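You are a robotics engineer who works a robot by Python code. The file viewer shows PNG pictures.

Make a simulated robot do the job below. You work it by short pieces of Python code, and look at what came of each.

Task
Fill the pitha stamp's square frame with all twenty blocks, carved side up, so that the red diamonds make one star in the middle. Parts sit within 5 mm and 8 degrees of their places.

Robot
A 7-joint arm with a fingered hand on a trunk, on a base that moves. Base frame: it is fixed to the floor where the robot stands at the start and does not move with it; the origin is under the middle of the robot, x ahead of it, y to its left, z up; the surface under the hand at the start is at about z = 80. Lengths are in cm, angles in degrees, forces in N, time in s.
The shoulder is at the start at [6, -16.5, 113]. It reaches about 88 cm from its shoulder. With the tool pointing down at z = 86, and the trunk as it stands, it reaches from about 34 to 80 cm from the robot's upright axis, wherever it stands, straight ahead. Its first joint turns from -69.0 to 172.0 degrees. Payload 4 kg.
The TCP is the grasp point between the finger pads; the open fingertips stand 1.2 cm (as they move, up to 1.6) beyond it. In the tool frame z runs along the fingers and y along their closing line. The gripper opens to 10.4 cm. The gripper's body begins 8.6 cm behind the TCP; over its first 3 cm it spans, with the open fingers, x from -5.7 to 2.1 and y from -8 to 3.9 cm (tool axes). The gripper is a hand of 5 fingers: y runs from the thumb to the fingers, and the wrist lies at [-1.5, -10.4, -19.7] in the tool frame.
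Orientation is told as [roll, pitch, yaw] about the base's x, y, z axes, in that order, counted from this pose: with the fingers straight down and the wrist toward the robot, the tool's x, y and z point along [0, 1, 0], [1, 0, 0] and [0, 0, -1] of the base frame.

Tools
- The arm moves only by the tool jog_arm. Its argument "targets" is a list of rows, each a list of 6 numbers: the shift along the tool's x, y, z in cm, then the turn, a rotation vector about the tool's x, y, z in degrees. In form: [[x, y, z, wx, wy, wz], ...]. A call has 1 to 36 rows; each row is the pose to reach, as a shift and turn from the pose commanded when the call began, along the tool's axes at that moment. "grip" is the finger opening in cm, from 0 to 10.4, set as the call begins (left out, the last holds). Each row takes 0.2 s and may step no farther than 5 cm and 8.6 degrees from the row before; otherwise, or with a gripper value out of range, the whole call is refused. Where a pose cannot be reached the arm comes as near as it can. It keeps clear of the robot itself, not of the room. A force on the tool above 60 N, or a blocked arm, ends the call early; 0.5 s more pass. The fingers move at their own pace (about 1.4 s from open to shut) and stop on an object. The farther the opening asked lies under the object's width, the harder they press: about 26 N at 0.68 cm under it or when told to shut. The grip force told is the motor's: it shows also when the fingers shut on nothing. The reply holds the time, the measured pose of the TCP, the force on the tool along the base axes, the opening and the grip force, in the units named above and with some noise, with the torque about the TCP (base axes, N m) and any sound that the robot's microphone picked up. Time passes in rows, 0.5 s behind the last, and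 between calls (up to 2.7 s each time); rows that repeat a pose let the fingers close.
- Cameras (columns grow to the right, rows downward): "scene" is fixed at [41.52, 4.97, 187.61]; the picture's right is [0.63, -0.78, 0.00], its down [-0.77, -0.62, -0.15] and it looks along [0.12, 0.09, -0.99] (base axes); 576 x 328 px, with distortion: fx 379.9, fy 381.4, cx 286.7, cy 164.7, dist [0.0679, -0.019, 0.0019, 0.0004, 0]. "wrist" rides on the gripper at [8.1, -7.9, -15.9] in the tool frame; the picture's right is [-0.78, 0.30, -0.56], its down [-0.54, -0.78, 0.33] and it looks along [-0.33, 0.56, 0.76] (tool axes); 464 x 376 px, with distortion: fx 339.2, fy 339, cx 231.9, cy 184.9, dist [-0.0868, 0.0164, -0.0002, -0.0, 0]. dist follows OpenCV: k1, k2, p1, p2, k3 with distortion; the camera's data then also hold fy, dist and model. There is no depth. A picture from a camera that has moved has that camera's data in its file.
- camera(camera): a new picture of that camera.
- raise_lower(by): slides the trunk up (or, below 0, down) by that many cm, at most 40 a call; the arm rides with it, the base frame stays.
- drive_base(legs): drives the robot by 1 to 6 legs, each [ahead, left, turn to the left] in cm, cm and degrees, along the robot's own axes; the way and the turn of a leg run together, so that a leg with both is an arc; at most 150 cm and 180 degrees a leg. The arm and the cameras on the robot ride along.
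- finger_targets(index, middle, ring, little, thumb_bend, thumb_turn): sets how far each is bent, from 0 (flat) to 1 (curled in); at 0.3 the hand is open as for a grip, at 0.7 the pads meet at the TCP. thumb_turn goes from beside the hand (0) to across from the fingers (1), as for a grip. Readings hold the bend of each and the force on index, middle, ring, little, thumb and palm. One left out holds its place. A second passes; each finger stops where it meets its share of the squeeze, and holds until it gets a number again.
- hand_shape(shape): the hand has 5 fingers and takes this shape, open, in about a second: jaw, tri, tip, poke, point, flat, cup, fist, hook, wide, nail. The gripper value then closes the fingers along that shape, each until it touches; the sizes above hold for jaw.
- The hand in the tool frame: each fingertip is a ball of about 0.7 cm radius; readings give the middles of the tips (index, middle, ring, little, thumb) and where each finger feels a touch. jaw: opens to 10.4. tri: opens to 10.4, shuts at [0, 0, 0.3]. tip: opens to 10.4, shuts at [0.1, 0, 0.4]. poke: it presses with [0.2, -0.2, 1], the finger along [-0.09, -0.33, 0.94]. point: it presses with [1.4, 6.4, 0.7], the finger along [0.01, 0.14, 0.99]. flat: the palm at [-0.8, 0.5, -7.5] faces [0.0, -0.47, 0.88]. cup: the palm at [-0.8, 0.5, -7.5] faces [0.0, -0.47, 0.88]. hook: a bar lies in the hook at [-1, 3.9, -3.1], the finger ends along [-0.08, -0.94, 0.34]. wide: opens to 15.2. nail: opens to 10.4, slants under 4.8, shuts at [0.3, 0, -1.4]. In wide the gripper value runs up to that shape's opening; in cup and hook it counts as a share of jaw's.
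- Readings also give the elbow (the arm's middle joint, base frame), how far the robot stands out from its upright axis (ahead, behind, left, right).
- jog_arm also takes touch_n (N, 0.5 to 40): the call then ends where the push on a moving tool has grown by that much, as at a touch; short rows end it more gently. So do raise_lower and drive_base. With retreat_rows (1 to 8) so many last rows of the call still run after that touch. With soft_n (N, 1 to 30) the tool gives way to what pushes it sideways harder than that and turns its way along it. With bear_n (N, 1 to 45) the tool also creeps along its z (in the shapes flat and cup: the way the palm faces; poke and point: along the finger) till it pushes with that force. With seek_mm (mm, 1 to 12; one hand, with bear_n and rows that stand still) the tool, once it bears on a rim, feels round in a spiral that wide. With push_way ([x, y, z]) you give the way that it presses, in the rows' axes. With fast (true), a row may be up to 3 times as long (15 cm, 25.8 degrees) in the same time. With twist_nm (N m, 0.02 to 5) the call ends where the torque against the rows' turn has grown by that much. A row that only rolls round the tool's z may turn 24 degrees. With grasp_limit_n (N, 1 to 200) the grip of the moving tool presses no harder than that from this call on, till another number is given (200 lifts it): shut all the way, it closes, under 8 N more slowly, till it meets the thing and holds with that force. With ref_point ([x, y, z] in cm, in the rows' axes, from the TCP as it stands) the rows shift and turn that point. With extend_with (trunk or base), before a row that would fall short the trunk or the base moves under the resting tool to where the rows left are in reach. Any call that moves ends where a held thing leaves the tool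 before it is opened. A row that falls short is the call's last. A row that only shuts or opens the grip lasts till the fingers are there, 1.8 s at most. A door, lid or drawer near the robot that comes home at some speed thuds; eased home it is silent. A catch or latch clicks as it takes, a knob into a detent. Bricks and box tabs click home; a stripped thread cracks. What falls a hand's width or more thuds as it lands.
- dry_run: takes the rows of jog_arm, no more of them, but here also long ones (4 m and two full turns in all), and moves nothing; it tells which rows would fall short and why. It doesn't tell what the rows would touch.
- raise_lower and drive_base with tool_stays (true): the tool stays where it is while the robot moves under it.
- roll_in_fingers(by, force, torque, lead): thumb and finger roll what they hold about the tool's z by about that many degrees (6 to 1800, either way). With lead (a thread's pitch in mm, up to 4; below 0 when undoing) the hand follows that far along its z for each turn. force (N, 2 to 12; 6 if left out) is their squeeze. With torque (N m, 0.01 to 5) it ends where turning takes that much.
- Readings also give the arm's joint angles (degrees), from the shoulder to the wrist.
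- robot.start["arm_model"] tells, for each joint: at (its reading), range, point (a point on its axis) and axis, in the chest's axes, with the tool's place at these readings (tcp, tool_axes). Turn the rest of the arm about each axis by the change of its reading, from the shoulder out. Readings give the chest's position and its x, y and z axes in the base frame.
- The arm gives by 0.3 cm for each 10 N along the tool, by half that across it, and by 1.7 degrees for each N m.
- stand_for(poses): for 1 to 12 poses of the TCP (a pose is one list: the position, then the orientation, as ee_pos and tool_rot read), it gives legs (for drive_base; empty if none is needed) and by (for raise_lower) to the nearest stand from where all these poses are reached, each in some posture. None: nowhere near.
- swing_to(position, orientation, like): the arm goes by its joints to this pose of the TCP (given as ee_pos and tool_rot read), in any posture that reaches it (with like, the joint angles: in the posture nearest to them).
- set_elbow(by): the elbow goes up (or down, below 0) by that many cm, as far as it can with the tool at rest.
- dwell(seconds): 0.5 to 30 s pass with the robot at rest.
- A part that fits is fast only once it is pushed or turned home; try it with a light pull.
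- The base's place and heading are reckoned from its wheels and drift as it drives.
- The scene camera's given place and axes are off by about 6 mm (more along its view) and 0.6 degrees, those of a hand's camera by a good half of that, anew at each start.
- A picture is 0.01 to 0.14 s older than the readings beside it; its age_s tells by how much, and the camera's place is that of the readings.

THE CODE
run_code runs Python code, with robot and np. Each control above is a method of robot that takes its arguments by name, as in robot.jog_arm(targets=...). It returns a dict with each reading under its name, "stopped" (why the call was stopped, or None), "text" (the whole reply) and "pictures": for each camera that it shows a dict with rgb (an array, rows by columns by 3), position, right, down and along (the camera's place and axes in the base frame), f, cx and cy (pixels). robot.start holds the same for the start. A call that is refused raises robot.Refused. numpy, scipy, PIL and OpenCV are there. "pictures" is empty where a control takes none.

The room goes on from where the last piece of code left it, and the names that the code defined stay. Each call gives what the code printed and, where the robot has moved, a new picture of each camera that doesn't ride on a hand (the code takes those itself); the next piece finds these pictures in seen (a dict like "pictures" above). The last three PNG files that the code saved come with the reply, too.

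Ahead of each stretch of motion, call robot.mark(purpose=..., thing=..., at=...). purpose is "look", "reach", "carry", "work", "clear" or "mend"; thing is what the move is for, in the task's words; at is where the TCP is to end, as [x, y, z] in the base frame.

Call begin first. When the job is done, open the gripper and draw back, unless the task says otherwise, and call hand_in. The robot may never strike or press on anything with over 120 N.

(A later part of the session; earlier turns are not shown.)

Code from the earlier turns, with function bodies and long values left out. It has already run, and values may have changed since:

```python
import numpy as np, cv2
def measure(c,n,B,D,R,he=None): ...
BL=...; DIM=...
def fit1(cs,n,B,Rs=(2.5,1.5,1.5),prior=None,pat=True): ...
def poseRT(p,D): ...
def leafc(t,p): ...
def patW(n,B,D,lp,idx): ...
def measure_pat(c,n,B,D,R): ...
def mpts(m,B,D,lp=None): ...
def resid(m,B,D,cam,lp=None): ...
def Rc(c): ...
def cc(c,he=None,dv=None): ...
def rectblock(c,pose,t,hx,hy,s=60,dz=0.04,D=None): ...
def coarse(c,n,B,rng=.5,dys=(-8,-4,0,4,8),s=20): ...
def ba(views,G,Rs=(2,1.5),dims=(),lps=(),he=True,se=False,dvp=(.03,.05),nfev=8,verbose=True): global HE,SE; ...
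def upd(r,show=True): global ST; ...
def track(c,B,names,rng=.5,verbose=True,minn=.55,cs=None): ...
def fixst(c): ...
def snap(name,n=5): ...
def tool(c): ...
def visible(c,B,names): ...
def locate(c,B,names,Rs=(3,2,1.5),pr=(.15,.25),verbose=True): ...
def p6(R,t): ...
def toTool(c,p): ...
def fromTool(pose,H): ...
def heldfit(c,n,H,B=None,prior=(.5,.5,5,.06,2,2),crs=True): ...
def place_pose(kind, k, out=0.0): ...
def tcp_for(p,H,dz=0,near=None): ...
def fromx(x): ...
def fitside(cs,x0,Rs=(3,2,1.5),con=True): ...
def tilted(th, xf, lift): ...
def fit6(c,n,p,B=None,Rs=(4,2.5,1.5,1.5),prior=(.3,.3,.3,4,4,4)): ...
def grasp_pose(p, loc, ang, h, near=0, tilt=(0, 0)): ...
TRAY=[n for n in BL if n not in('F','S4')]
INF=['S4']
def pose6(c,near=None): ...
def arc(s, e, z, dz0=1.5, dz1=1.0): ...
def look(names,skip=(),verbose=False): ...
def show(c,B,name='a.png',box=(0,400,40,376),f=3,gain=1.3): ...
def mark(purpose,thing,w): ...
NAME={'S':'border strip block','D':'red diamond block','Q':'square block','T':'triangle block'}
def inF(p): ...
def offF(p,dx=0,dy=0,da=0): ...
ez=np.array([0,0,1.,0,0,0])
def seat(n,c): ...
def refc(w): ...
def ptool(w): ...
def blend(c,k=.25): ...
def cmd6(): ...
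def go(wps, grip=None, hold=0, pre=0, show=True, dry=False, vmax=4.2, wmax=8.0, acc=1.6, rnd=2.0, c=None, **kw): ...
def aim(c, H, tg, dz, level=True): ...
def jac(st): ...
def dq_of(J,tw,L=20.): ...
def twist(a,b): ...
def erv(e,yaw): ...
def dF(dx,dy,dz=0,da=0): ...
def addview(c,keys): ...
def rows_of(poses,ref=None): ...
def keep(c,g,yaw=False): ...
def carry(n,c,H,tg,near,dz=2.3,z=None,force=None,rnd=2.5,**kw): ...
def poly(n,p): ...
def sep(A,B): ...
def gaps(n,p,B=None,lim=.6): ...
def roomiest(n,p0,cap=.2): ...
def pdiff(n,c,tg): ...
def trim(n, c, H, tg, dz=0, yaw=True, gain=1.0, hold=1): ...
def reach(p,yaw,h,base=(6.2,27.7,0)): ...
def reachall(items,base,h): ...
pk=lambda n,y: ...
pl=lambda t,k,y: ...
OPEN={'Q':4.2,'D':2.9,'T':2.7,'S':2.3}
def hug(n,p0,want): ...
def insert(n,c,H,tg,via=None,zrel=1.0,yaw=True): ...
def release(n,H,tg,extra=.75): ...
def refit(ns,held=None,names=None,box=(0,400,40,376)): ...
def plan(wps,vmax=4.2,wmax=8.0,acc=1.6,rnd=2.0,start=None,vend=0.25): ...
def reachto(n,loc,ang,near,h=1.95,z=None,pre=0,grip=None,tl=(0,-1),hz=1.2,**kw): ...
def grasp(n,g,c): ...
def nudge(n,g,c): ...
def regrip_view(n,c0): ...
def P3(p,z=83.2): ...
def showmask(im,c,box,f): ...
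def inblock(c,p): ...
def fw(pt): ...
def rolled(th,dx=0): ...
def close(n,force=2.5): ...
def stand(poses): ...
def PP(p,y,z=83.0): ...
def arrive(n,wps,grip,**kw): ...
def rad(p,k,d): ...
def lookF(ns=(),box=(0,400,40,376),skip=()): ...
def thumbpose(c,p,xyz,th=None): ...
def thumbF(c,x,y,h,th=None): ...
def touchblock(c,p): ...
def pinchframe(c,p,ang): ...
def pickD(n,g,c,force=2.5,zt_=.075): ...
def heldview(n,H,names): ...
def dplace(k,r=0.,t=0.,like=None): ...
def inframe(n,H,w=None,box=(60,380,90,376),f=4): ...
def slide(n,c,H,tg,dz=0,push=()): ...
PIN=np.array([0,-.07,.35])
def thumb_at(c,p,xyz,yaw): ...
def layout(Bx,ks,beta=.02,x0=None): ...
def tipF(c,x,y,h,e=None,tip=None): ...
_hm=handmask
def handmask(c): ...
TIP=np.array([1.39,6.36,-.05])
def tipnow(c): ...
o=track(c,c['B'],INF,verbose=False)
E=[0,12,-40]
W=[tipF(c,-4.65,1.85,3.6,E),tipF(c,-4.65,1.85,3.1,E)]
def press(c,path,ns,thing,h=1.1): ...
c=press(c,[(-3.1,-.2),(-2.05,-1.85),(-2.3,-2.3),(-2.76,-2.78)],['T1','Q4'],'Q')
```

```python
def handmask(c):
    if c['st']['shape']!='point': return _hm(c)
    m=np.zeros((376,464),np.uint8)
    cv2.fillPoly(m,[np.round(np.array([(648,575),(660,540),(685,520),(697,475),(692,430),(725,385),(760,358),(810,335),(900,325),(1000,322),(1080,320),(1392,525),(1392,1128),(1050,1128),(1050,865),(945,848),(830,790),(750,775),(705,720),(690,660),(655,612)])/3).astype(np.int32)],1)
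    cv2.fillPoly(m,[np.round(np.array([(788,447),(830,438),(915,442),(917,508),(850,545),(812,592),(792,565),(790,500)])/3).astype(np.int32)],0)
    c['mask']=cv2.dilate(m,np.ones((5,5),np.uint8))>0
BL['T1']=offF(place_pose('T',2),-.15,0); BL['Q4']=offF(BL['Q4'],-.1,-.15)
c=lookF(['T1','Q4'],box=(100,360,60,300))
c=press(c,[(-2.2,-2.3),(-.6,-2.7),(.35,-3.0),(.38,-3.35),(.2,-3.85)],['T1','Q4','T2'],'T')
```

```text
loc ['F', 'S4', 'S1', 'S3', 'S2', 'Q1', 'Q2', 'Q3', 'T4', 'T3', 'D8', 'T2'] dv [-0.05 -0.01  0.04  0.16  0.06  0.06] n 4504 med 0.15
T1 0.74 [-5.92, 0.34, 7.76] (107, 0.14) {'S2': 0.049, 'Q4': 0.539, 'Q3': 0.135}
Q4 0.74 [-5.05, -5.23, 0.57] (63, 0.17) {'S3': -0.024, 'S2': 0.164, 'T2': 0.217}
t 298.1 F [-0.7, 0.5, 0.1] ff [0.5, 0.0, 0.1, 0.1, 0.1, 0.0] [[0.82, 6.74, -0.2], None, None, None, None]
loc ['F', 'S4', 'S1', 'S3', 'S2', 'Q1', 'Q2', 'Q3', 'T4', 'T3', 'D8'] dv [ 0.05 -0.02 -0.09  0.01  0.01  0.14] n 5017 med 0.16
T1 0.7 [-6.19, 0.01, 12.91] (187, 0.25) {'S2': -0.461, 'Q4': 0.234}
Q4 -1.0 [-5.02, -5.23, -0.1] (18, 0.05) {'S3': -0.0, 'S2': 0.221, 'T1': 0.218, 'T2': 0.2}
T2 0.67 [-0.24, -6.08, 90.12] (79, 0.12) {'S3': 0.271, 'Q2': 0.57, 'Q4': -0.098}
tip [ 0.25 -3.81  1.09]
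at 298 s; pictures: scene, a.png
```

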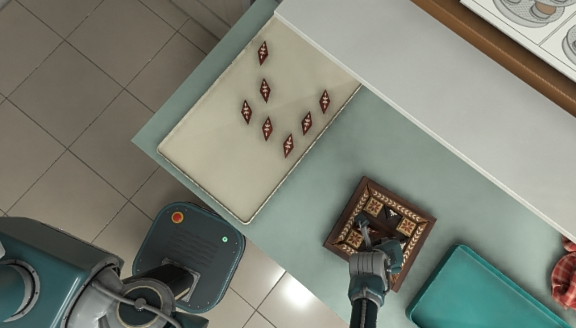

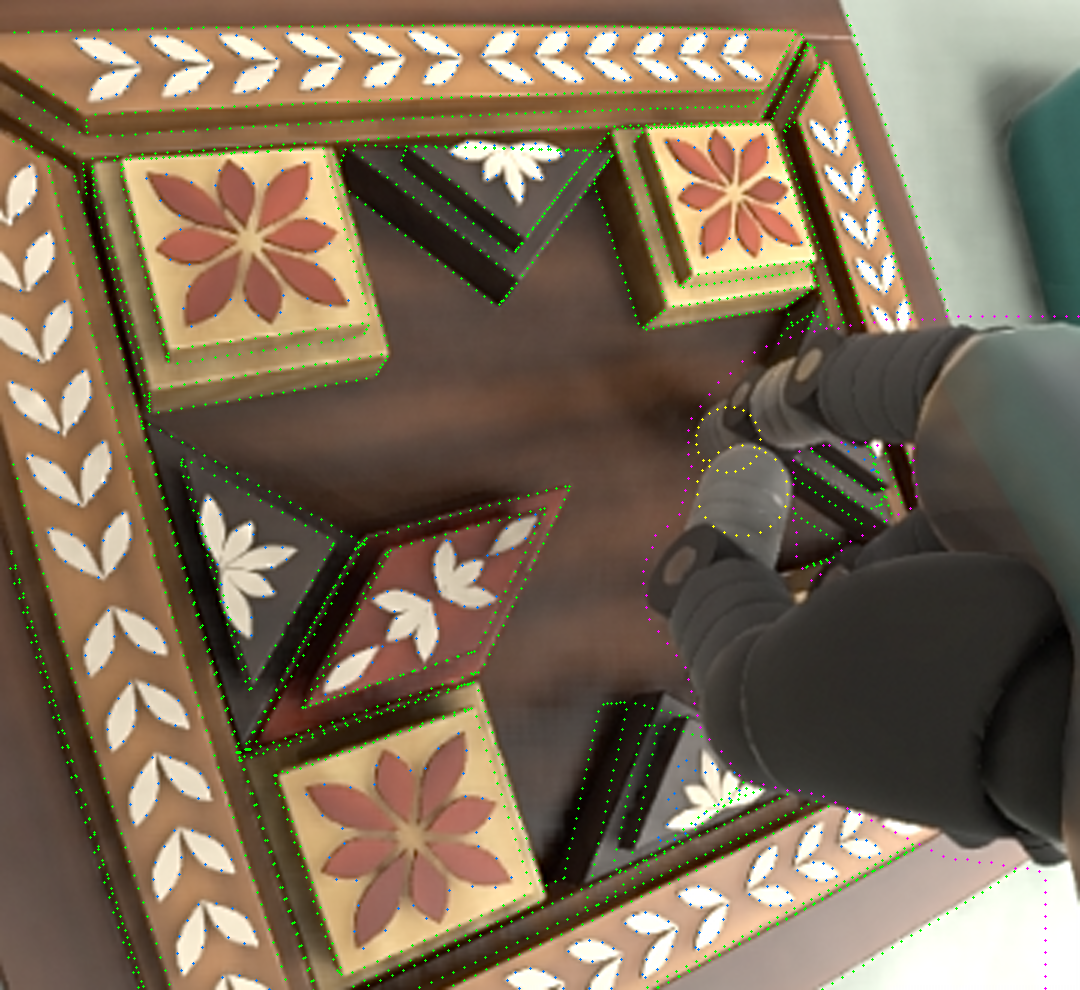

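```python
def refind(c,n,p0,rng=.8,dys=(-12,-9,-6,-3,0,3,6,9,12)):
    B={k:BL[k] for k in ['F']+INF}; B[n]=np.array(p0); sc,p=coarse(c,n,B,rng,dys=dys); B[n]=p; p2,q=fit1([c],n,B); B[n]=p2; print(n,round(sc,2),inF(p)[:3],inF(p2)[:3],q,gaps(n,p2)); return p2
BL['Q4']=offF(place_pose('Q',2)+[0,0,-180],0,-.15)
BL['T1']=refind(c,'T1',offF(place_pose('T',2),-.15,0)+[0,0,-360])
best=[]
for dx in(-.3,0,.3):
    for dy in(0,.25):
        for da in(-4,0,4):
            B={k:BL[k] for k in ['F']+INF}; B['T2']=offF(place_pose('T',3)+[0,0,-360],dx,-.17+dy,da); p,q=fit1([c],'T2',B,pat=False); B['T2']=p; m=measure(c,'T2',B,DIM,1.5); best.append((round(m['w'].sum(),1),inF(p)[:3],q,p))
best.sort(key=lambda b:-b[0]); print([b[:3] for b in best[:5]]); BL['T2']=best[0][3]
show(c,{k:BL[k] for k in ['F']+INF},box=(160,340,80,320),f=5,gain=1.7)
```

```text
T1 0.85 [-6.28, -0.4, -0.0] [-6.28, -0.39, -0.02] (230, 0.24) {'S2': 0.062, 'Q4': 0.038}
[(np.float64(104.1), [0.06, -6.36, 89.9], (123, 0.17)), (np.float64(104.1), [0.06, -6.36, 89.9], (123, 0.17)), (np.float64(104.1), [0.06, -6.36, 89.86], (122, 0.17)), (np.float64(104.1), [0.06, -6.36, 89.85], (122, 0.18)), (np.float64(104.0), [0.06, -6.36, 89.88], (122, 0.17))]
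at 298 s; pictures: a.png
```

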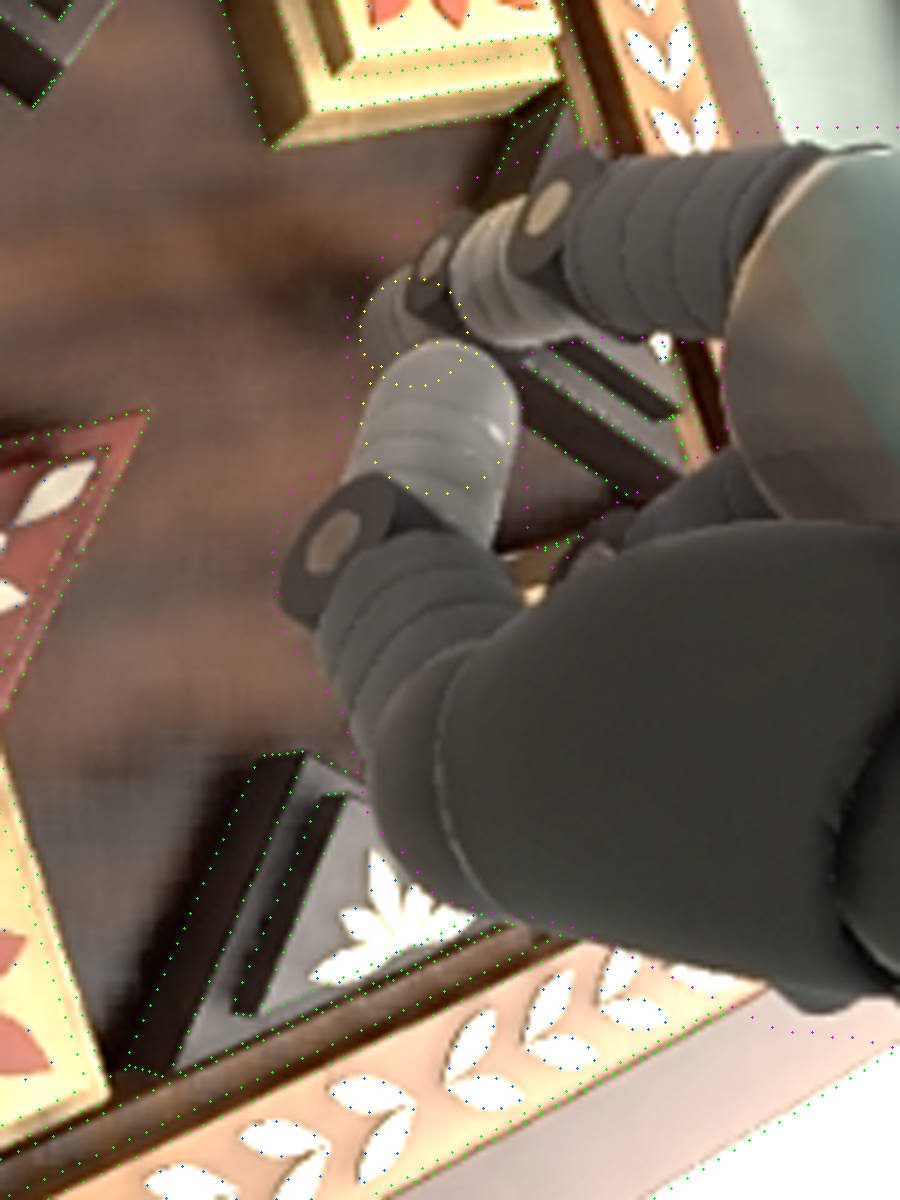

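```python
c=press(c,[(.1,-3.1),(-2.5,-1.9),(-4.0,-2.15),(-4.8,-2.15),(-4.87,-1.46)],[],'T')
c=press(c,[(-4.7,-1.85),(-3.3,-1.7),(0,-1.5),(2.6,-.3),(3.1,.0)],[],'T')
BL['T1']=refind(c,'T1',offF(place_pose('T',2),-.15,0)+[0,0,-360]); BL['T2']=refind(c,'T2',BL['T2'],.4); show(c,{k:BL[k] for k in ['F']+INF},box=(0,360,0,376))
```

```text
t 299.8 F [0.0, -0.1, 0.2] ff [0.3, 0.0, 0.0, 0.1, 0.0, 0.0] None
loc ['F', 'S1', 'S3', 'S2', 'Q1', 'Q2', 'Q4', 'Q3', 'T4', 'T3', 'T1', 'D8', 'T2'] dv [ 0.05  0.02 -0.06  0.22  0.04  0.12] n 4175 med 0.15
tip [-5.06 -1.46  1.12]
t 302.5 F [-0.2, -0.6, -0.1] ff [0.0, 0.0, 0.0, 0.0, 0.1, 0.1] None
loc ['F', 'S4', 'S1', 'S3', 'S2', 'Q1', 'Q2', 'Q3', 'T4', 'T3', 'T1', 'D8'] dv [ 0.    0.03 -0.02 -0.03  0.08  0.1 ] n 4781 med 0.15
tip [ 3.04 -0.18  0.99]
T1 0.85 [-6.33, 0.25, -0.0] [-6.31, 0.28, 0.48] (214, 0.13) {'S2': 0.012, 'Q3': 0.101}
T2 -1.0 [0.37, -6.84, 77.9] [0.32, -6.92, 77.62] (13, 0.13) {'S3': -1.126, 'Q4': 0.375}
at 303 s; pictures: scene, a.png
```

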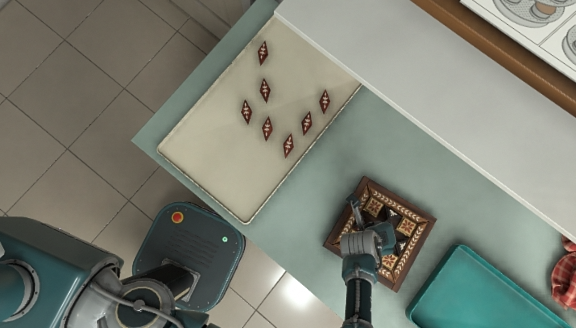

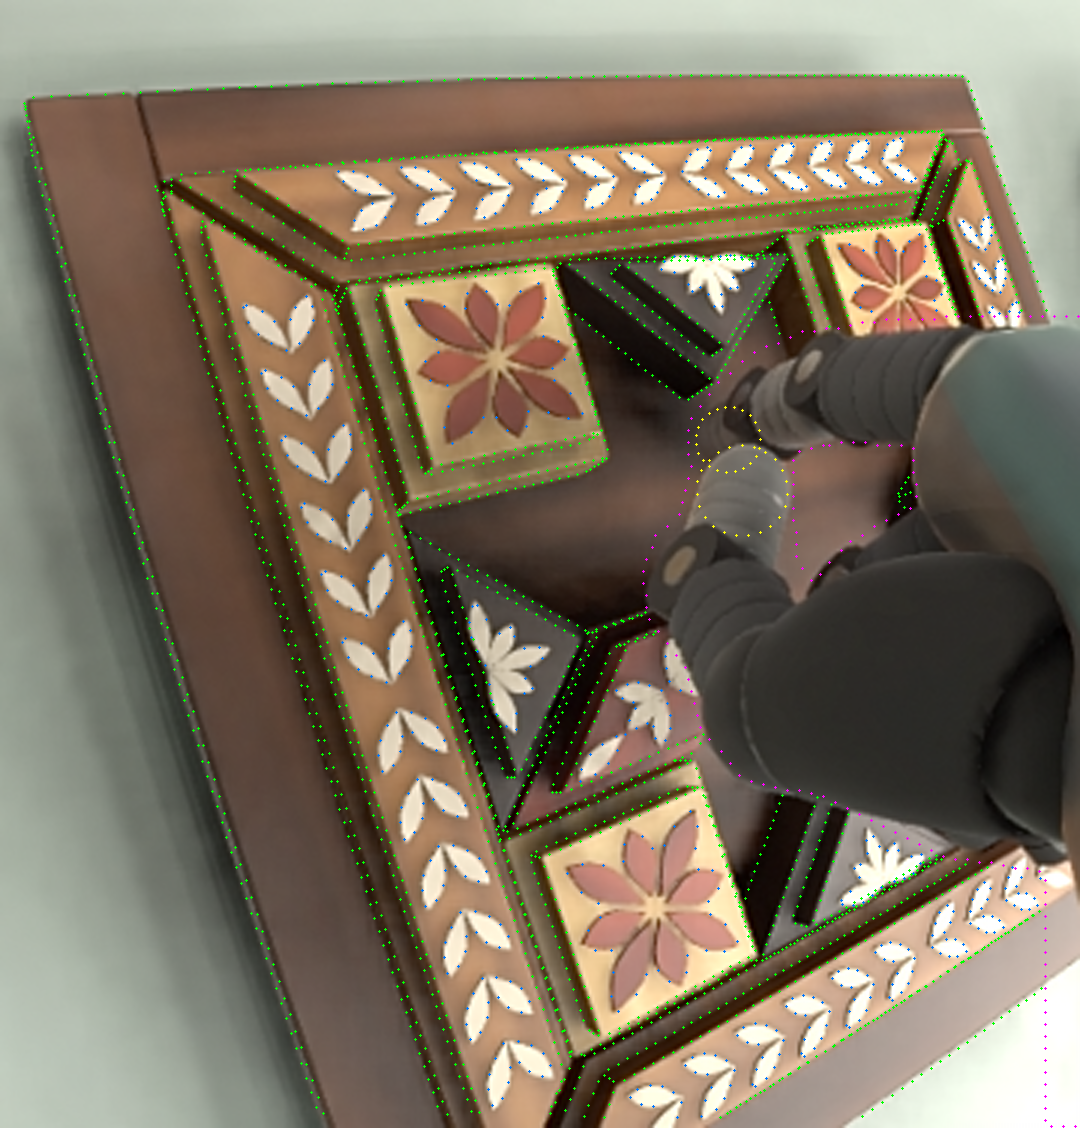

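```python
BL['T2']=offF(place_pose('T',3)+[0,0,-360],.06,-.18)
c=press(c,[(3.3,0.0)],[],'T'); t_=tipnow(c)
R_,tt=poseRT(BL['T4'],DIM); Rf,tf=poseRT(BL['F'],DIM); ap=((tt+R_@[1.903,0,0]-tf)@Rf)[:2]; print('apex',ap)
c=press(c,([(3.35,ap[1])] if abs(t_[1]-ap[1])>.06 else [])+[(3.82,ap[1])],[],'T')
BL['T4']=refind(c,'T4',offF(place_pose('T',0),.18,0),.6); show(c,{k:BL[k] for k in ['F']+INF},box=(0,360,0,376))
```

```text
t 303.2 F [-0.8, 0.3, -0.1] ff [0.1, 0.0, 0.0, 0.0, 0.0, 0.2] None
loc ['F', 'S4', 'S1', 'S3', 'S2', 'Q1', 'Q2', 'Q3', 'T4', 'T3', 'T1', 'D8'] dv [-0.03  0.03 -0.12  0.05  0.1   0.14] n 4785 med 0.15
tip [ 3.29 -0.02  1.18]
apex [ 4.16864615 -0.00276801]
t 304.1 F [-0.8, 0.3, -0.4] ff [0.9, 0.1, 0.0, 0.1, 0.0, 0.0] [[1.86, 6.55, -0.23], None, None, None, None]
loc ['F', 'S4', 'S1', 'S3', 'S2', 'Q1', 'Q2', 'Q3', 'T4', 'T3', 'T1', 'D8'] dv [-0.06 -0.06 -0.06  0.07 -0.01  0.11] n 4564 med 0.17
tip [3.88 0.05 1.04]
T4 0.95 [6.36, 0.1, 180.0] [6.37, 0.14, -179.73] (261, 0.13) {'S4': 0.016, 'Q1': -0.024, 'Q2': 0.462}
at 304 s; pictures: scene, a.png
```

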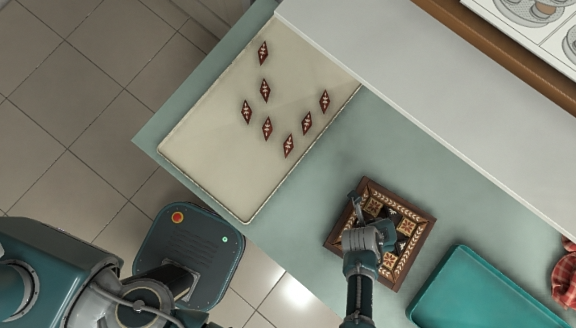

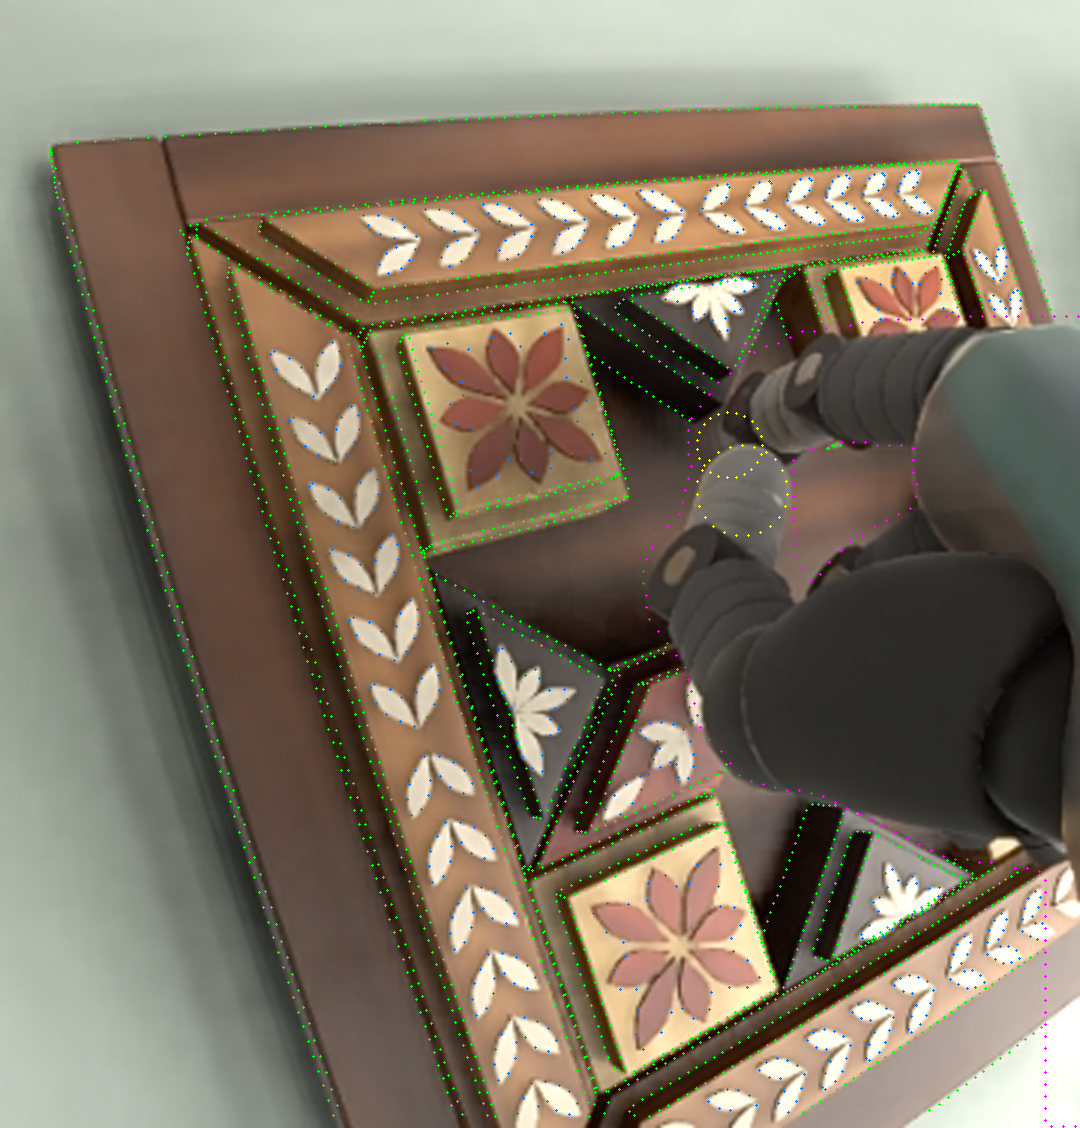

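```python
c=press(c,[(3.3,.25),(3.6,1.35),(4.7,1.9),(4.9,2.15),(4.9,2.54)],[],'Q'); BL['Q1']=refind(c,'Q1',offF(BL['Q1'],0,.25),.4,dys=(-3,0,3))
c=press(c,[(4.5,1.9),(2.2,-.1),(.2,-1.35),(-1.6,-.5),(-3.9,1.8),(-4.75,2.15)],[],'T')
```

```text
t 305.5 F [-0.1, -1.2, 1.8] ff [1.3, 0.0, 0.0, 0.0, 0.0, 0.0] [[1.68, 5.93, -0.09], None, None, None, None]
loc ['F', 'S4', 'S1', 'S3', 'S2', 'Q1', 'Q2', 'Q3', 'T4', 'T3', 'T1', 'D8'] dv [ 0.06 -0.02  0.01  0.04 -0.01  0.1 ] n 3825 med 0.15
tip [4.9  2.53 1.07]
Q1 0.85 [5.2, 5.24, -0.81] [5.18, 5.2, -0.19] (298, 0.13) {'S4': 0.104, 'S1': 0.021, 'T4': 0.171, 'T3': 0.42}
t 308.1 F [0.3, -0.2, 0.6] ff [0.1, 0.1, 0.1, 0.0, 0.0, 0.1] None
loc ['F', 'S1', 'S3', 'S2', 'Q1', 'Q2', 'Q4', 'Q3', 'T4', 'T3', 'T1', 'D8', 'T2'] dv [ 0.09  0.1  -0.01  0.14 -0.04  0.12] n 3665 med 0.16
tip [-4.71  2.19  1.43]
at 308 s; pictures: scene, a.png
```

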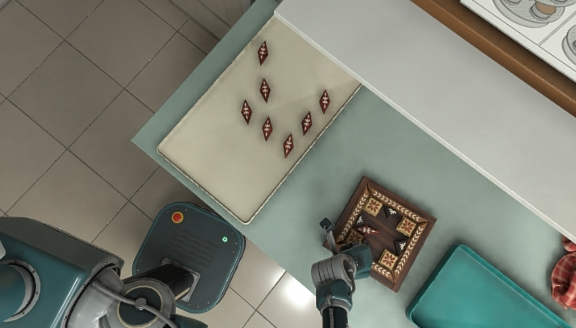

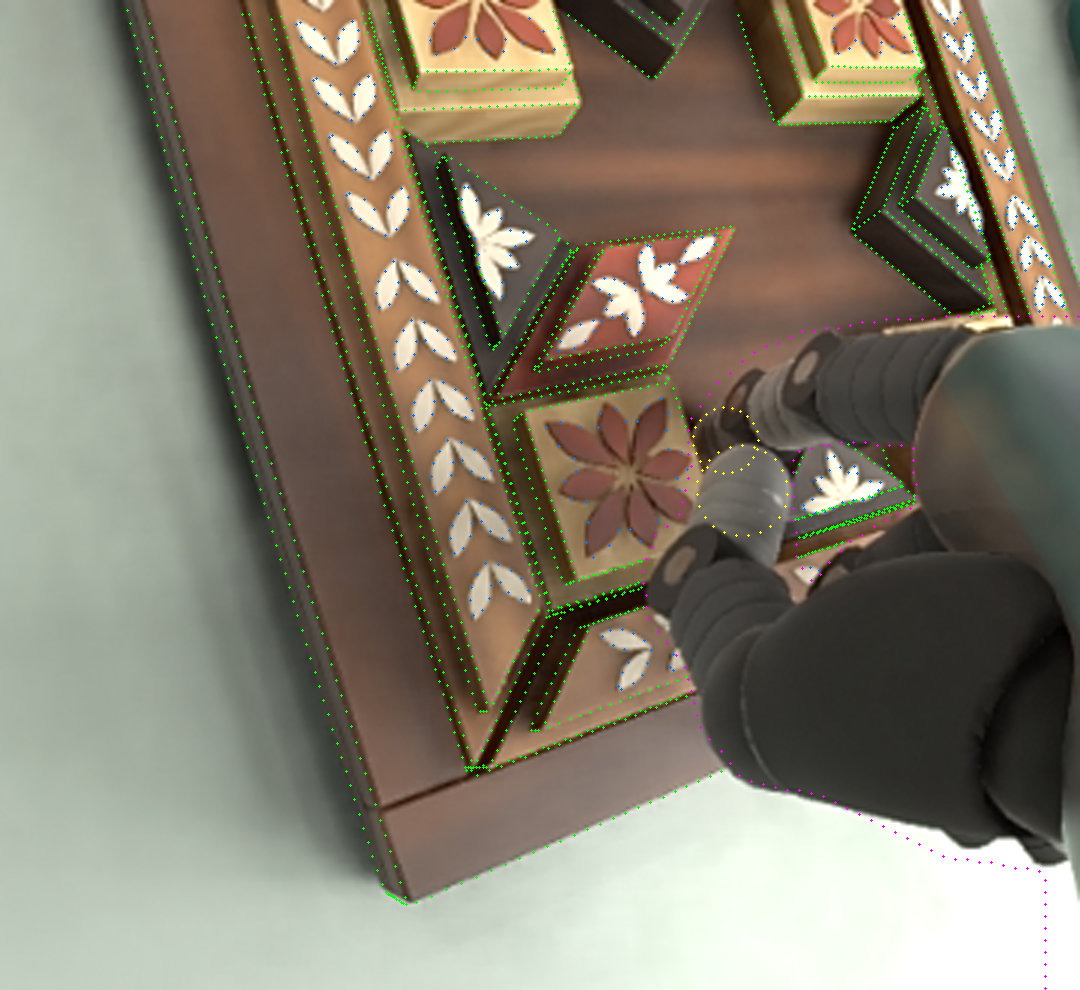

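```python
c=press(c,[(-4.78,1.9),(-4.8,1.47)],[],'T'); BL['T1']=refind(c,'T1',offF(BL['T1'],0,-.25),.4,dys=(-3,0,3)); show(c,{k:BL[k] for k in ['F']+INF},box=(160,340,80,260),f=5,gain=1.6)
```

```text
t 308.9 F [0.7, 0.2, -0.5] ff [0.1, 0.0, 0.0, 0.0, 0.1, 0.0] None
loc ['F', 'S1', 'S3', 'S2', 'Q1', 'Q2', 'Q4', 'Q3', 'T4', 'T3', 'T1', 'D8', 'T2'] dv [-0.07  0.09  0.01  0.07 -0.04  0.18] n 3698 med 0.16
tip [-4.86  1.54  1.09]
T1 0.87 [-6.31, 0.13, 0.48] [-6.29, 0.16, -0.25] (169, 0.13) {'S2': 0.043, 'Q4': 0.503, 'Q3': 0.14}
at 309 s; pictures: scene, a.png
```

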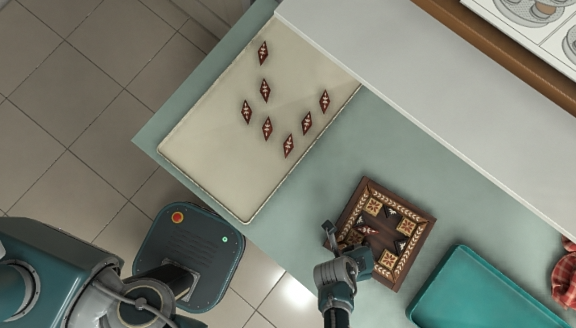

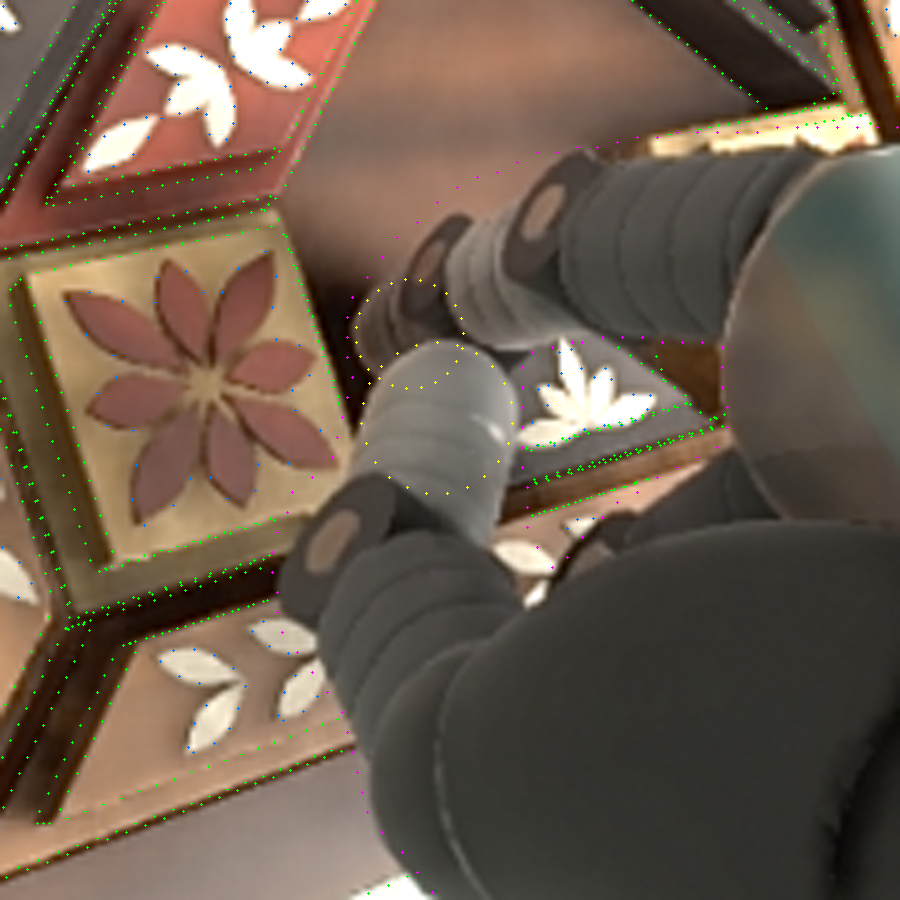

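```python
print(DIM, INF, OPEN, PIN, cmd6())
for n in INF: print(n, inF(BL[n]), gaps(n,BL[n]))
```

```text
{'a': 4.2009856323439045, 'dl': 0.05472773812916652, 'e': 0.38494348782733395, 'h1': 1.3505187982569573, 'h2': 0.6935759544567145, 'w': 2.4176443199746114, 'z0': 80.66341388656632, 'hp': 0.10772822930569678, 'Li': 19.318796077114666, 'Lo': 22.73728072880151, 'zr': 82.37792682212023, 'zf': 81.22962578000303, 'zt': 80.34737641997445} ['S4', 'S1', 'S3', 'S2', 'Q1', 'Q2', 'Q4', 'Q3', 'T4', 'T3', 'T1', 'D8', 'T2'] {'Q': 4.2, 'D': 2.9, 'T': 2.7, 'S': 2.3} [ 0.   -0.07  0.35] [ 45.71312929 -13.03894925  83.49558596   0.25191307  11.77030894 -40.06255135]
S4 [8.49, -0.06, 0.0, 0.0, 0.0, 0.0] {'S1': 0.293, 'S3': 0.221, 'Q1': 0.104, 'Q2': 0.065, 'T4': 0.016, 'w+x': -0.047, 'w+y': 0.207, 'w-y': 0.079}
S1 [-0.03, 8.43, 90.03, 0.0, 0.0, 0.0] {'S4': 0.293, 'S2': 0.25, 'Q1': 0.021, 'Q3': 0.02, 'T3': 0.014, 'D8': 0.207, 'w+x': 0.177, 'w-x': 0.109, 'w+y': 0.012}
S3 [-0.01, -8.45, -90.23, 0.0, 0.0, 0.0] {'S4': 0.221, 'S2': 0.07, 'Q2': 0.076, 'Q4': 0.006, 'T2': -0.007, 'w+x': 0.159, 'w-x': 0.127, 'w-y': -0.046}
S2 [-8.44, -0.14, 179.95, 0.0, 0.0, 0.0] {'S1': 0.25, 'S3': 0.07, 'Q4': 0.168, 'Q3': 0.1, 'T1': 0.043, 'w-x': 0.001, 'w+y': 0.285, 'w-y': 0.001}
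Q1 [5.18, 5.2, -0.19, 0.0, 0.0, 0.0] {'S4': 0.104, 'S1': 0.021, 'T4': 0.171, 'T3': 0.42}
Q2 [5.22, -5.2, -0.13, 0.0, 0.0, 0.0] {'S4': 0.065, 'S3': 0.076, 'T4': 0.462, 'T2': 0.274}
Q4 [-5.07, -5.22, -0.0, 0.0, 0.0, 0.0] {'S3': 0.006, 'S2': 0.168, 'T1': 0.503, 'T2': 0.247}
Q3 [-5.12, 5.2, 0.23, 0.0, 0.0, 0.0] {'S1': 0.02, 'S2': 0.1, 'T3': 0.13, 'T1': 0.14, 'D8': 0.12}
T4 [6.37, 0.14, -179.73, 0.0, 0.0, 0.0] {'S4': 0.016, 'Q1': 0.171, 'Q2': 0.462}
T3 [-0.11, 6.31, -89.63, 0.0, 0.0, 0.0] {'S1': 0.014, 'Q1': 0.42, 'Q3': 0.13, 'D8': 0.094}
T1 [-6.29, 0.16, -0.25, 0.0, 0.0, 0.0] {'S2': 0.043, 'Q4': 0.503, 'Q3': 0.14}
D8 [-1.49, 3.63, -66.75, 0.0, 0.0, 0.0] {'S1': 0.207, 'Q3': 0.12, 'T3': 0.094}
T2 [0.06, -6.36, 90.0, 0.0, 0.0, 0.0] {'S3': -0.007, 'Q2': 0.274, 'Q4': 0.247}
at 309 s; pictures: none, as the robot has not moved
```

```python
Rf,tf=poseRT(BL['F'],DIM)
def fr(x,y,a=0): return np.r_[(tf+Rf@[x,y,0])[:2],BL['F'][2]+a]
for y1 in (0.16,-0.03):
    Bx={k:BL[k] for k in INF}; Bx['T1']=fr(-6.29,y1,-.25)
    P,g=layout(Bx,[0,1,3,4,5,6,7])
    print(y1,{k:inF(v)[:3] for k,v in P.items()}); print(g)
for k in range(8): print(k,inF(dplace(k))[:3])
```

```text
0.16 {'D0_': [3.65, 1.54, 22.77], 'D1_': [1.54, 3.67, 67.77], 'D3_': [-3.58, 1.52, 157.25], 'D4_': [-3.62, -1.5, -157.73], 'D5_': [-1.44, -3.62, -112.47], 'D6_': [1.57, -3.66, -67.47], 'D7_': [3.69, -1.51, -22.58]}
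{('D0_', 'S4'): np.float64(0.24), ('D0_', 'Q1'): np.float64(0.17), ('D0_', 'T4'): np.float64(0.14), ('D0_', 'D1_'): np.float64(0.14), ('D0_', 'D7_'): np.float64(0.16), ('D1_', 'S1'): np.float64(0.14), ('D1_', 'Q1'): np.float64(0.16), ('D1_', 'T3'): np.float64(0.25), ('D1_', 'D8'): np.float64(0.14), ('D3_', 'S2'): np.float64(0.25), ('D3_', 'Q3'): np.float64(0.18), ('D3_', 'T1'): np.float64(0.11), ('D3_', 'D8'): np.float64(0.1), ('D3_', 'D4_'): np.float64(0.16), ('D4_', 'S2'): np.float64(0.2), ('D4_', 'Q4'): np.float64(0.24), ('D4_', 'T1'): np.float64(0.28), ('D4_', 'D5_'): np.float64(0.17), ('D5_', 'S3'): np.float64(0.21), ('D5_', 'Q4'): np.float64(0.15), ('D5_', 'T2'): np.float64(0.22), ('D5_', 'D6_'): np.float64(0.15), ('D6_', 'S3'): np.float64(0.2), ('D6_', 'Q2'): np.float64(0.17), ('D6_', 'T2'): np.float64(0.2), ('D6_', 'D7_'): np.float64(0.16), ('D7_', 'S4'): np.float64(0.2), ('D7_', 'Q2'): np.float64(0.2), ('D7_', 'T4'): np.float64(0.29)}
-0.03 {'D0_': [3.65, 1.54, 22.77], 'D1_': [1.54, 3.67, 67.77], 'D3_': [-3.64, 1.5, 157.43], 'D4_': [-3.61, -1.54, -157.54], 'D5_': [-1.44, -3.64, -112.52], 'D6_': [1.57, -3.67, -67.52], 'D7_': [3.69, -1.51, -22.52]}
{('D0_', 'S4'): np.float64(0.24), ('D0_', 'Q1'): np.float64(0.17), ('D0_', 'T4'): np.float64(0.14), ('D0_', 'D1_'): np.float64(0.14), ('D0_', 'D7_'): np.float64(0.17), ('D1_', 'S1'): np.float64(0.15), ('D1_', 'Q1'): np.float64(0.16), ('D1_', 'T3'): np.float64(0.25), ('D1_', 'D8'): np.float64(0.13), ('D3_', 'S2'): np.float64(0.19), ('D3_', 'Q3'): np.float64(0.21), ('D3_', 'T1'): np.float64(0.18), ('D3_', 'D8'): np.float64(0.16), ('D3_', 'D4_'): np.float64(0.18), ('D4_', 'S2'): np.float64(0.22), ('D4_', 'Q4'): np.float64(0.21), ('D4_', 'T1'): np.float64(0.18), ('D4_', 'D5_'): np.float64(0.17), ('D5_', 'S3'): np.float64(0.19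), ('D5_', 'Q4'): np.float64(0.16), ('D5_', 'T2'): np.float64(0.2), ('D5_', 'D6_'): np.float64(0.15), ('D6_', 'S3'): np.float64(0.19), ('D6_', 'Q2'): np.float64(0.17), ('D6_', 'T2'): np.float64(0.2), ('D6_', 'D7_'): np.float64(0.16), ('D7_', 'S4'): np.float64(0.19), ('D7_', 'Q2'): np.float64(0.21), ('D7_', 'T4'): np.float64(0.28)}
0 [3.59, 1.49, 22.5]
1 [1.49, 3.59, 67.5]
2 [-1.49, 3.59, 112.5]
3 [-3.59, 1.49, 157.5]
4 [-3.59, -1.49, -157.5]
5 [-1.49, -3.59, -112.5]
6 [1.49, -3.59, -67.5]
7 [3.59, -1.49, -22.5]
at 309 s; pictures: none, as the robot has not moved
```

```python
c=press(c,[(-4.85,1.36)],[],'T'); BL['T1']=refind(c,'T1',fr(-6.29,0.0,0),rng=.4,dys=(-4,-2,0,2,4)); B={k:BL[k] for k in ['F']+INF}; show(c,B,box=(0,360,0,330))
```

```text
t 309.5 F [0.3, -0.2, 0.6] ff [0.2, 0.0, 0.1, 0.0, 0.0, 0.0] None
loc ['F', 'S1', 'S3', 'S2', 'Q1', 'Q2', 'Q4', 'Q3', 'T4', 'T3', 'T1', 'D8', 'T2'] dv [ 0.08 -0.05 -0.1   0.12 -0.06  0.05] n 3707 med 0.16
tip [-4.86  1.37  1.02]
T1 0.86 [-6.29, -0.05, 0.0] [-6.3, -0.03, -0.16] (172, 0.14) {'S2': 0.043, 'Q4': 0.311, 'Q3': 0.333}
at 310 s; pictures: scene, a.png
```

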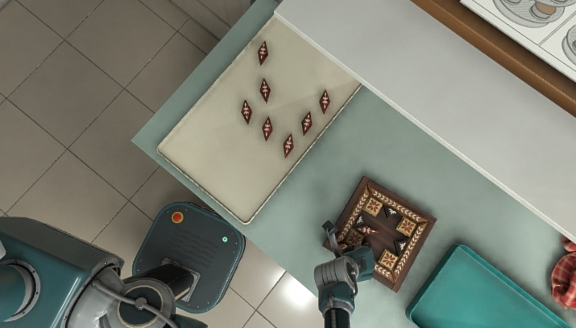

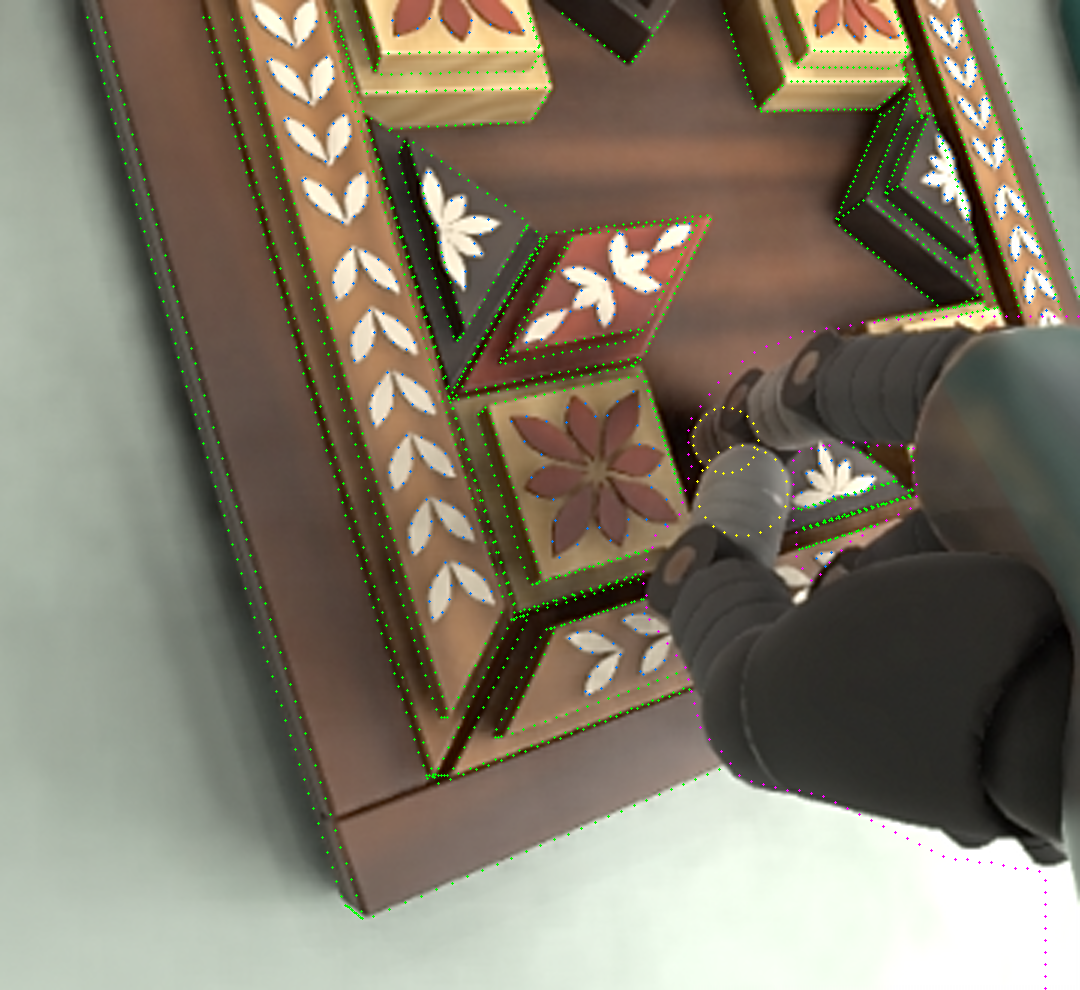

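```python
PIN=np.array([.03,-.07,.35]); n='D5'
g=grasp_pose(BL[n],[0,0],-67.5,1.97,near=-40,tilt=(0,-1)); print(g)
w1=tipF(c,-4.62,1.55,1.25); w2=tipF(c,-4.55,1.6,3.6); w3=w2.copy(); w3[2]+=1.8; hv=g+ez*2.6; w4=hv.copy(); w4[2]=87.5
print(w1,w2,w3,w4,hv)
print(go([w1,w2,w3,w4,hv],dry=True,c=c,rnd=1.0))
```

```text
[ 59.4185187   17.72144056  82.98458225   0.          -1.         -41.97485865]
[ 45.80477577 -13.04733363  83.73008253   0.36560597  11.86877422 -39.8814783 ] [ 45.86767897 -12.98865495  86.08008253   0.36560597  11.86877422 -39.8814783 ] [ 45.86767897 -12.98865495  87.88008253   0.36560597  11.86877422 -39.8814783 ] [ 59.4185187   17.72144056  87.5          0.          -1.         -41.97485865] [ 59.4185187   17.72144056  85.58458225   0.          -1.         -41.97485865]
14 every row is in reach
True
at 310 s; pictures: scene
```

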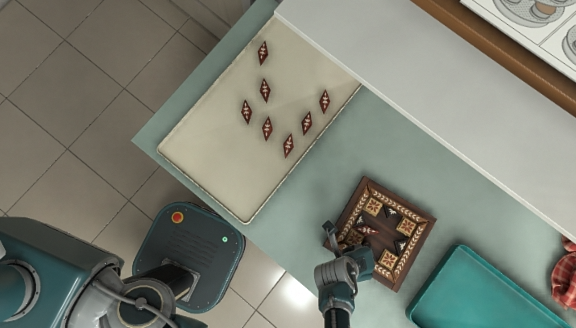

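```python
mark('reach',NAME['D'],g)
r=go([w1,w2,w3,w4,hv],c=c,rnd=1.0); assert not r['stopped']
r=upd(robot.hand_shape(shape='tip')); 
c=look(TRAY,verbose=True); BL.update(track(c,BL,[n])); print('arm err',(pose6(c)-cmd6()).round(2)); blend(c)
show(c,{k:BL[k] for k in TRAY})
```

```text
t 312.6 pos [59.55, 17.77, 85.6] rot [-0.3, -1.0, -42.2] F [-0.5, 0.1, 0.6] gap 0.0 gf 0.0 ff [0.1, 0.1] tips [[1.4, 6.23, -0.01], [1.85, 3.05, -2.68]] touch None cam [  8.07  -7.86 -15.82] stop None 
   rows 14 q [62.0, 50.8, -90.9, 110.6, 32.4, -96.2, 122.5] elbow [42.09, -5.37, 114.03] chest z 124.99 []
t 313.5 pos [59.55, 17.78, 85.62] rot [-0.3, -0.9, -42.2] F [0.0, 0.9, 0.2] gap 9.88 gf 0.0 ff [0.0, 0.0] tips [[0.13, 5.79, 0.23], [0.1, -5.71, 0.29]] touch None cam [  8.05  -7.89 -15.82] stop None 
loc ['D4', 'D5', 'D6', 'D7'] dv [ 0.07 -0.03 -0.03 -0.13 -0.33  0.13] n 1804 med 0.12
D5 0.83 [59.4  17.79 25.52] d [ 0.01  0.   -0.  ] (457, 0.14)
arm err [-0.01 -0.07 -0.04  0.03 -0.07  0.08]
at 314 s; pictures: scene, a.png
```

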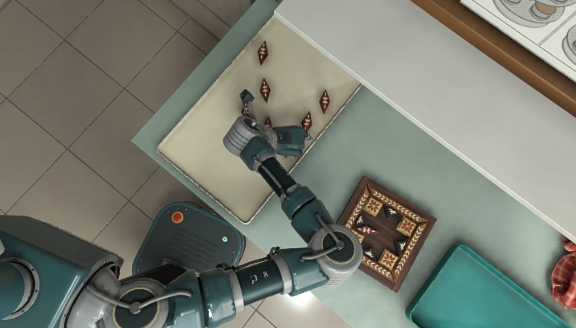

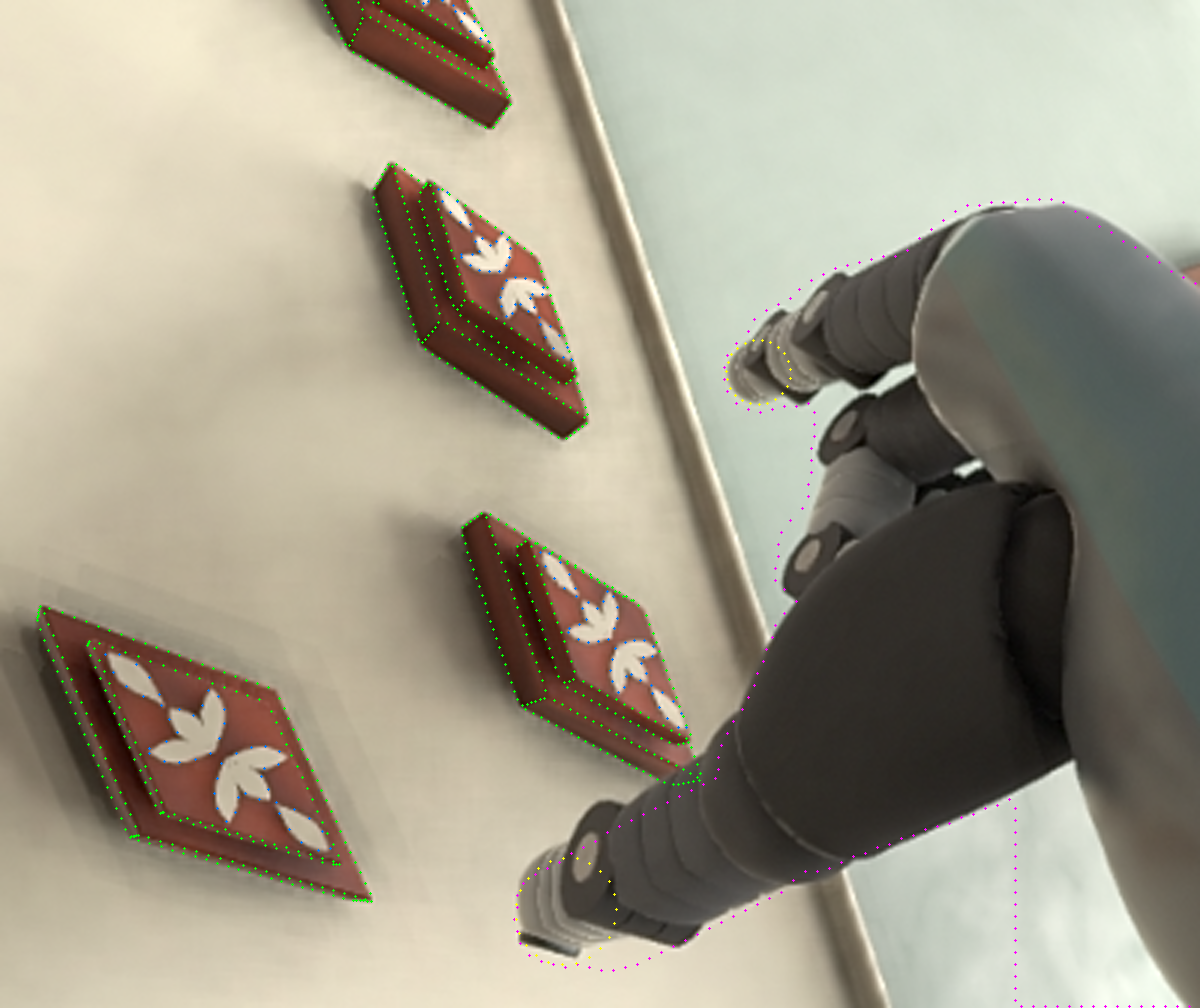

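```python
g=grasp_pose(BL[n],[0,0],-67.5,1.97,near=-40,tilt=(0,-1))
r=go([keep(c,g)+ez*1.0],c=c,grip=2.9,vmax=.45,acc=.4); assert not r['stopped']
c=look(TRAY,verbose=True); BL.update(track(c,BL,[n])); print('arm err',(pose6(c)-cmd6()).round(2),inblock(c,BL[n]).tolist())
g=grasp_pose(BL[n],[0,0],-67.5,1.97,near=-40,tilt=(0,-1))
c,H=pickD(n,g,c)
```

```text
t 314.8 pos [59.38, 17.61, 83.81] rot [-0.3, -0.9, -42.2] F [0.4, -0.1, 0.4] gap 3.7 gf 2.8 ff [0.0, 0.0] tips [[-0.02, 2.72, 0.55], [0.0, -2.45, 0.27]] touch None cam [  8.09  -8.01 -15.77] stop None 
   rows 4 q [60.9, 50.0, -92.6, 109.1, 31.1, -94.3, 124.0] elbow [42.14, -5.04, 113.68] chest z 125.02 []
loc ['D4', 'D5', 'D6', 'D7'] dv [ 0.02 -0.01 -0.   -0.14 -0.27  0.04] n 1580 med 0.13
D5 0.77 [59.41 17.79 25.58] d [0.01 0.   0.06] (359, 0.13)
arm err [-0.11 -0.13 -0.27 -0.04 -0.08  0.08] [[0.88, -2.63, 2.58], [-1.07, 2.16, 2.75]]
before closing [[1.02, -2.05, 2.09], [-0.75, 2.0, 2.15]] ff [0.0, 0.0] err [0.08 0.09 0.1  0.01 0.   0.01] dv [ 0.08  0.04 -0.1  -0.12 -0.3   0.04]
nudged [[0.89, -2.1, 1.99], [-0.87, 1.96, 2.05]] ff [0.0, 0.0] err [-0.02 -0.    0.    0.01  0.03 -0.03]
t 317.9 pos [59.55, 17.82, 83.03] rot [-0.3, -0.9, -42.2] F [-0.9, -0.3, 0.7] gap 1.74 gf 2.3 ff [2.3, 2.3] tips [[0.02, 1.48, 0.39], [-0.04, -1.9, 0.28]] touch [[-0.01, 1.07, 0.38], None, None, None, [0.02, -1.23, 0.29]] cam [  8.11  -7.99 -16.  ] stop None 
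[2.3, 0.0, 0.0, 0.0, 2.3, 0.0]
D5 0.7 [59.38 17.88 25.76] d [-0.03  0.09  0.18] (287, 0.11)
fit6 D5 [ 0.    0.01 -0.01  0.6  -0.14  0.17] 291 0.1
tips in block [[0.58, -1.54, 1.96], [-0.74, 1.58, 1.98]] H [ 0.078 -0.213  2.307]
[[1.65, -0.04, 1.96], [-1.74, -0.09, 1.98]] [[0.4, -1.17, 1.96], None, None, None, [-0.43, 0.98, 1.99]]
at 318 s; pictures: scene, a.png
```

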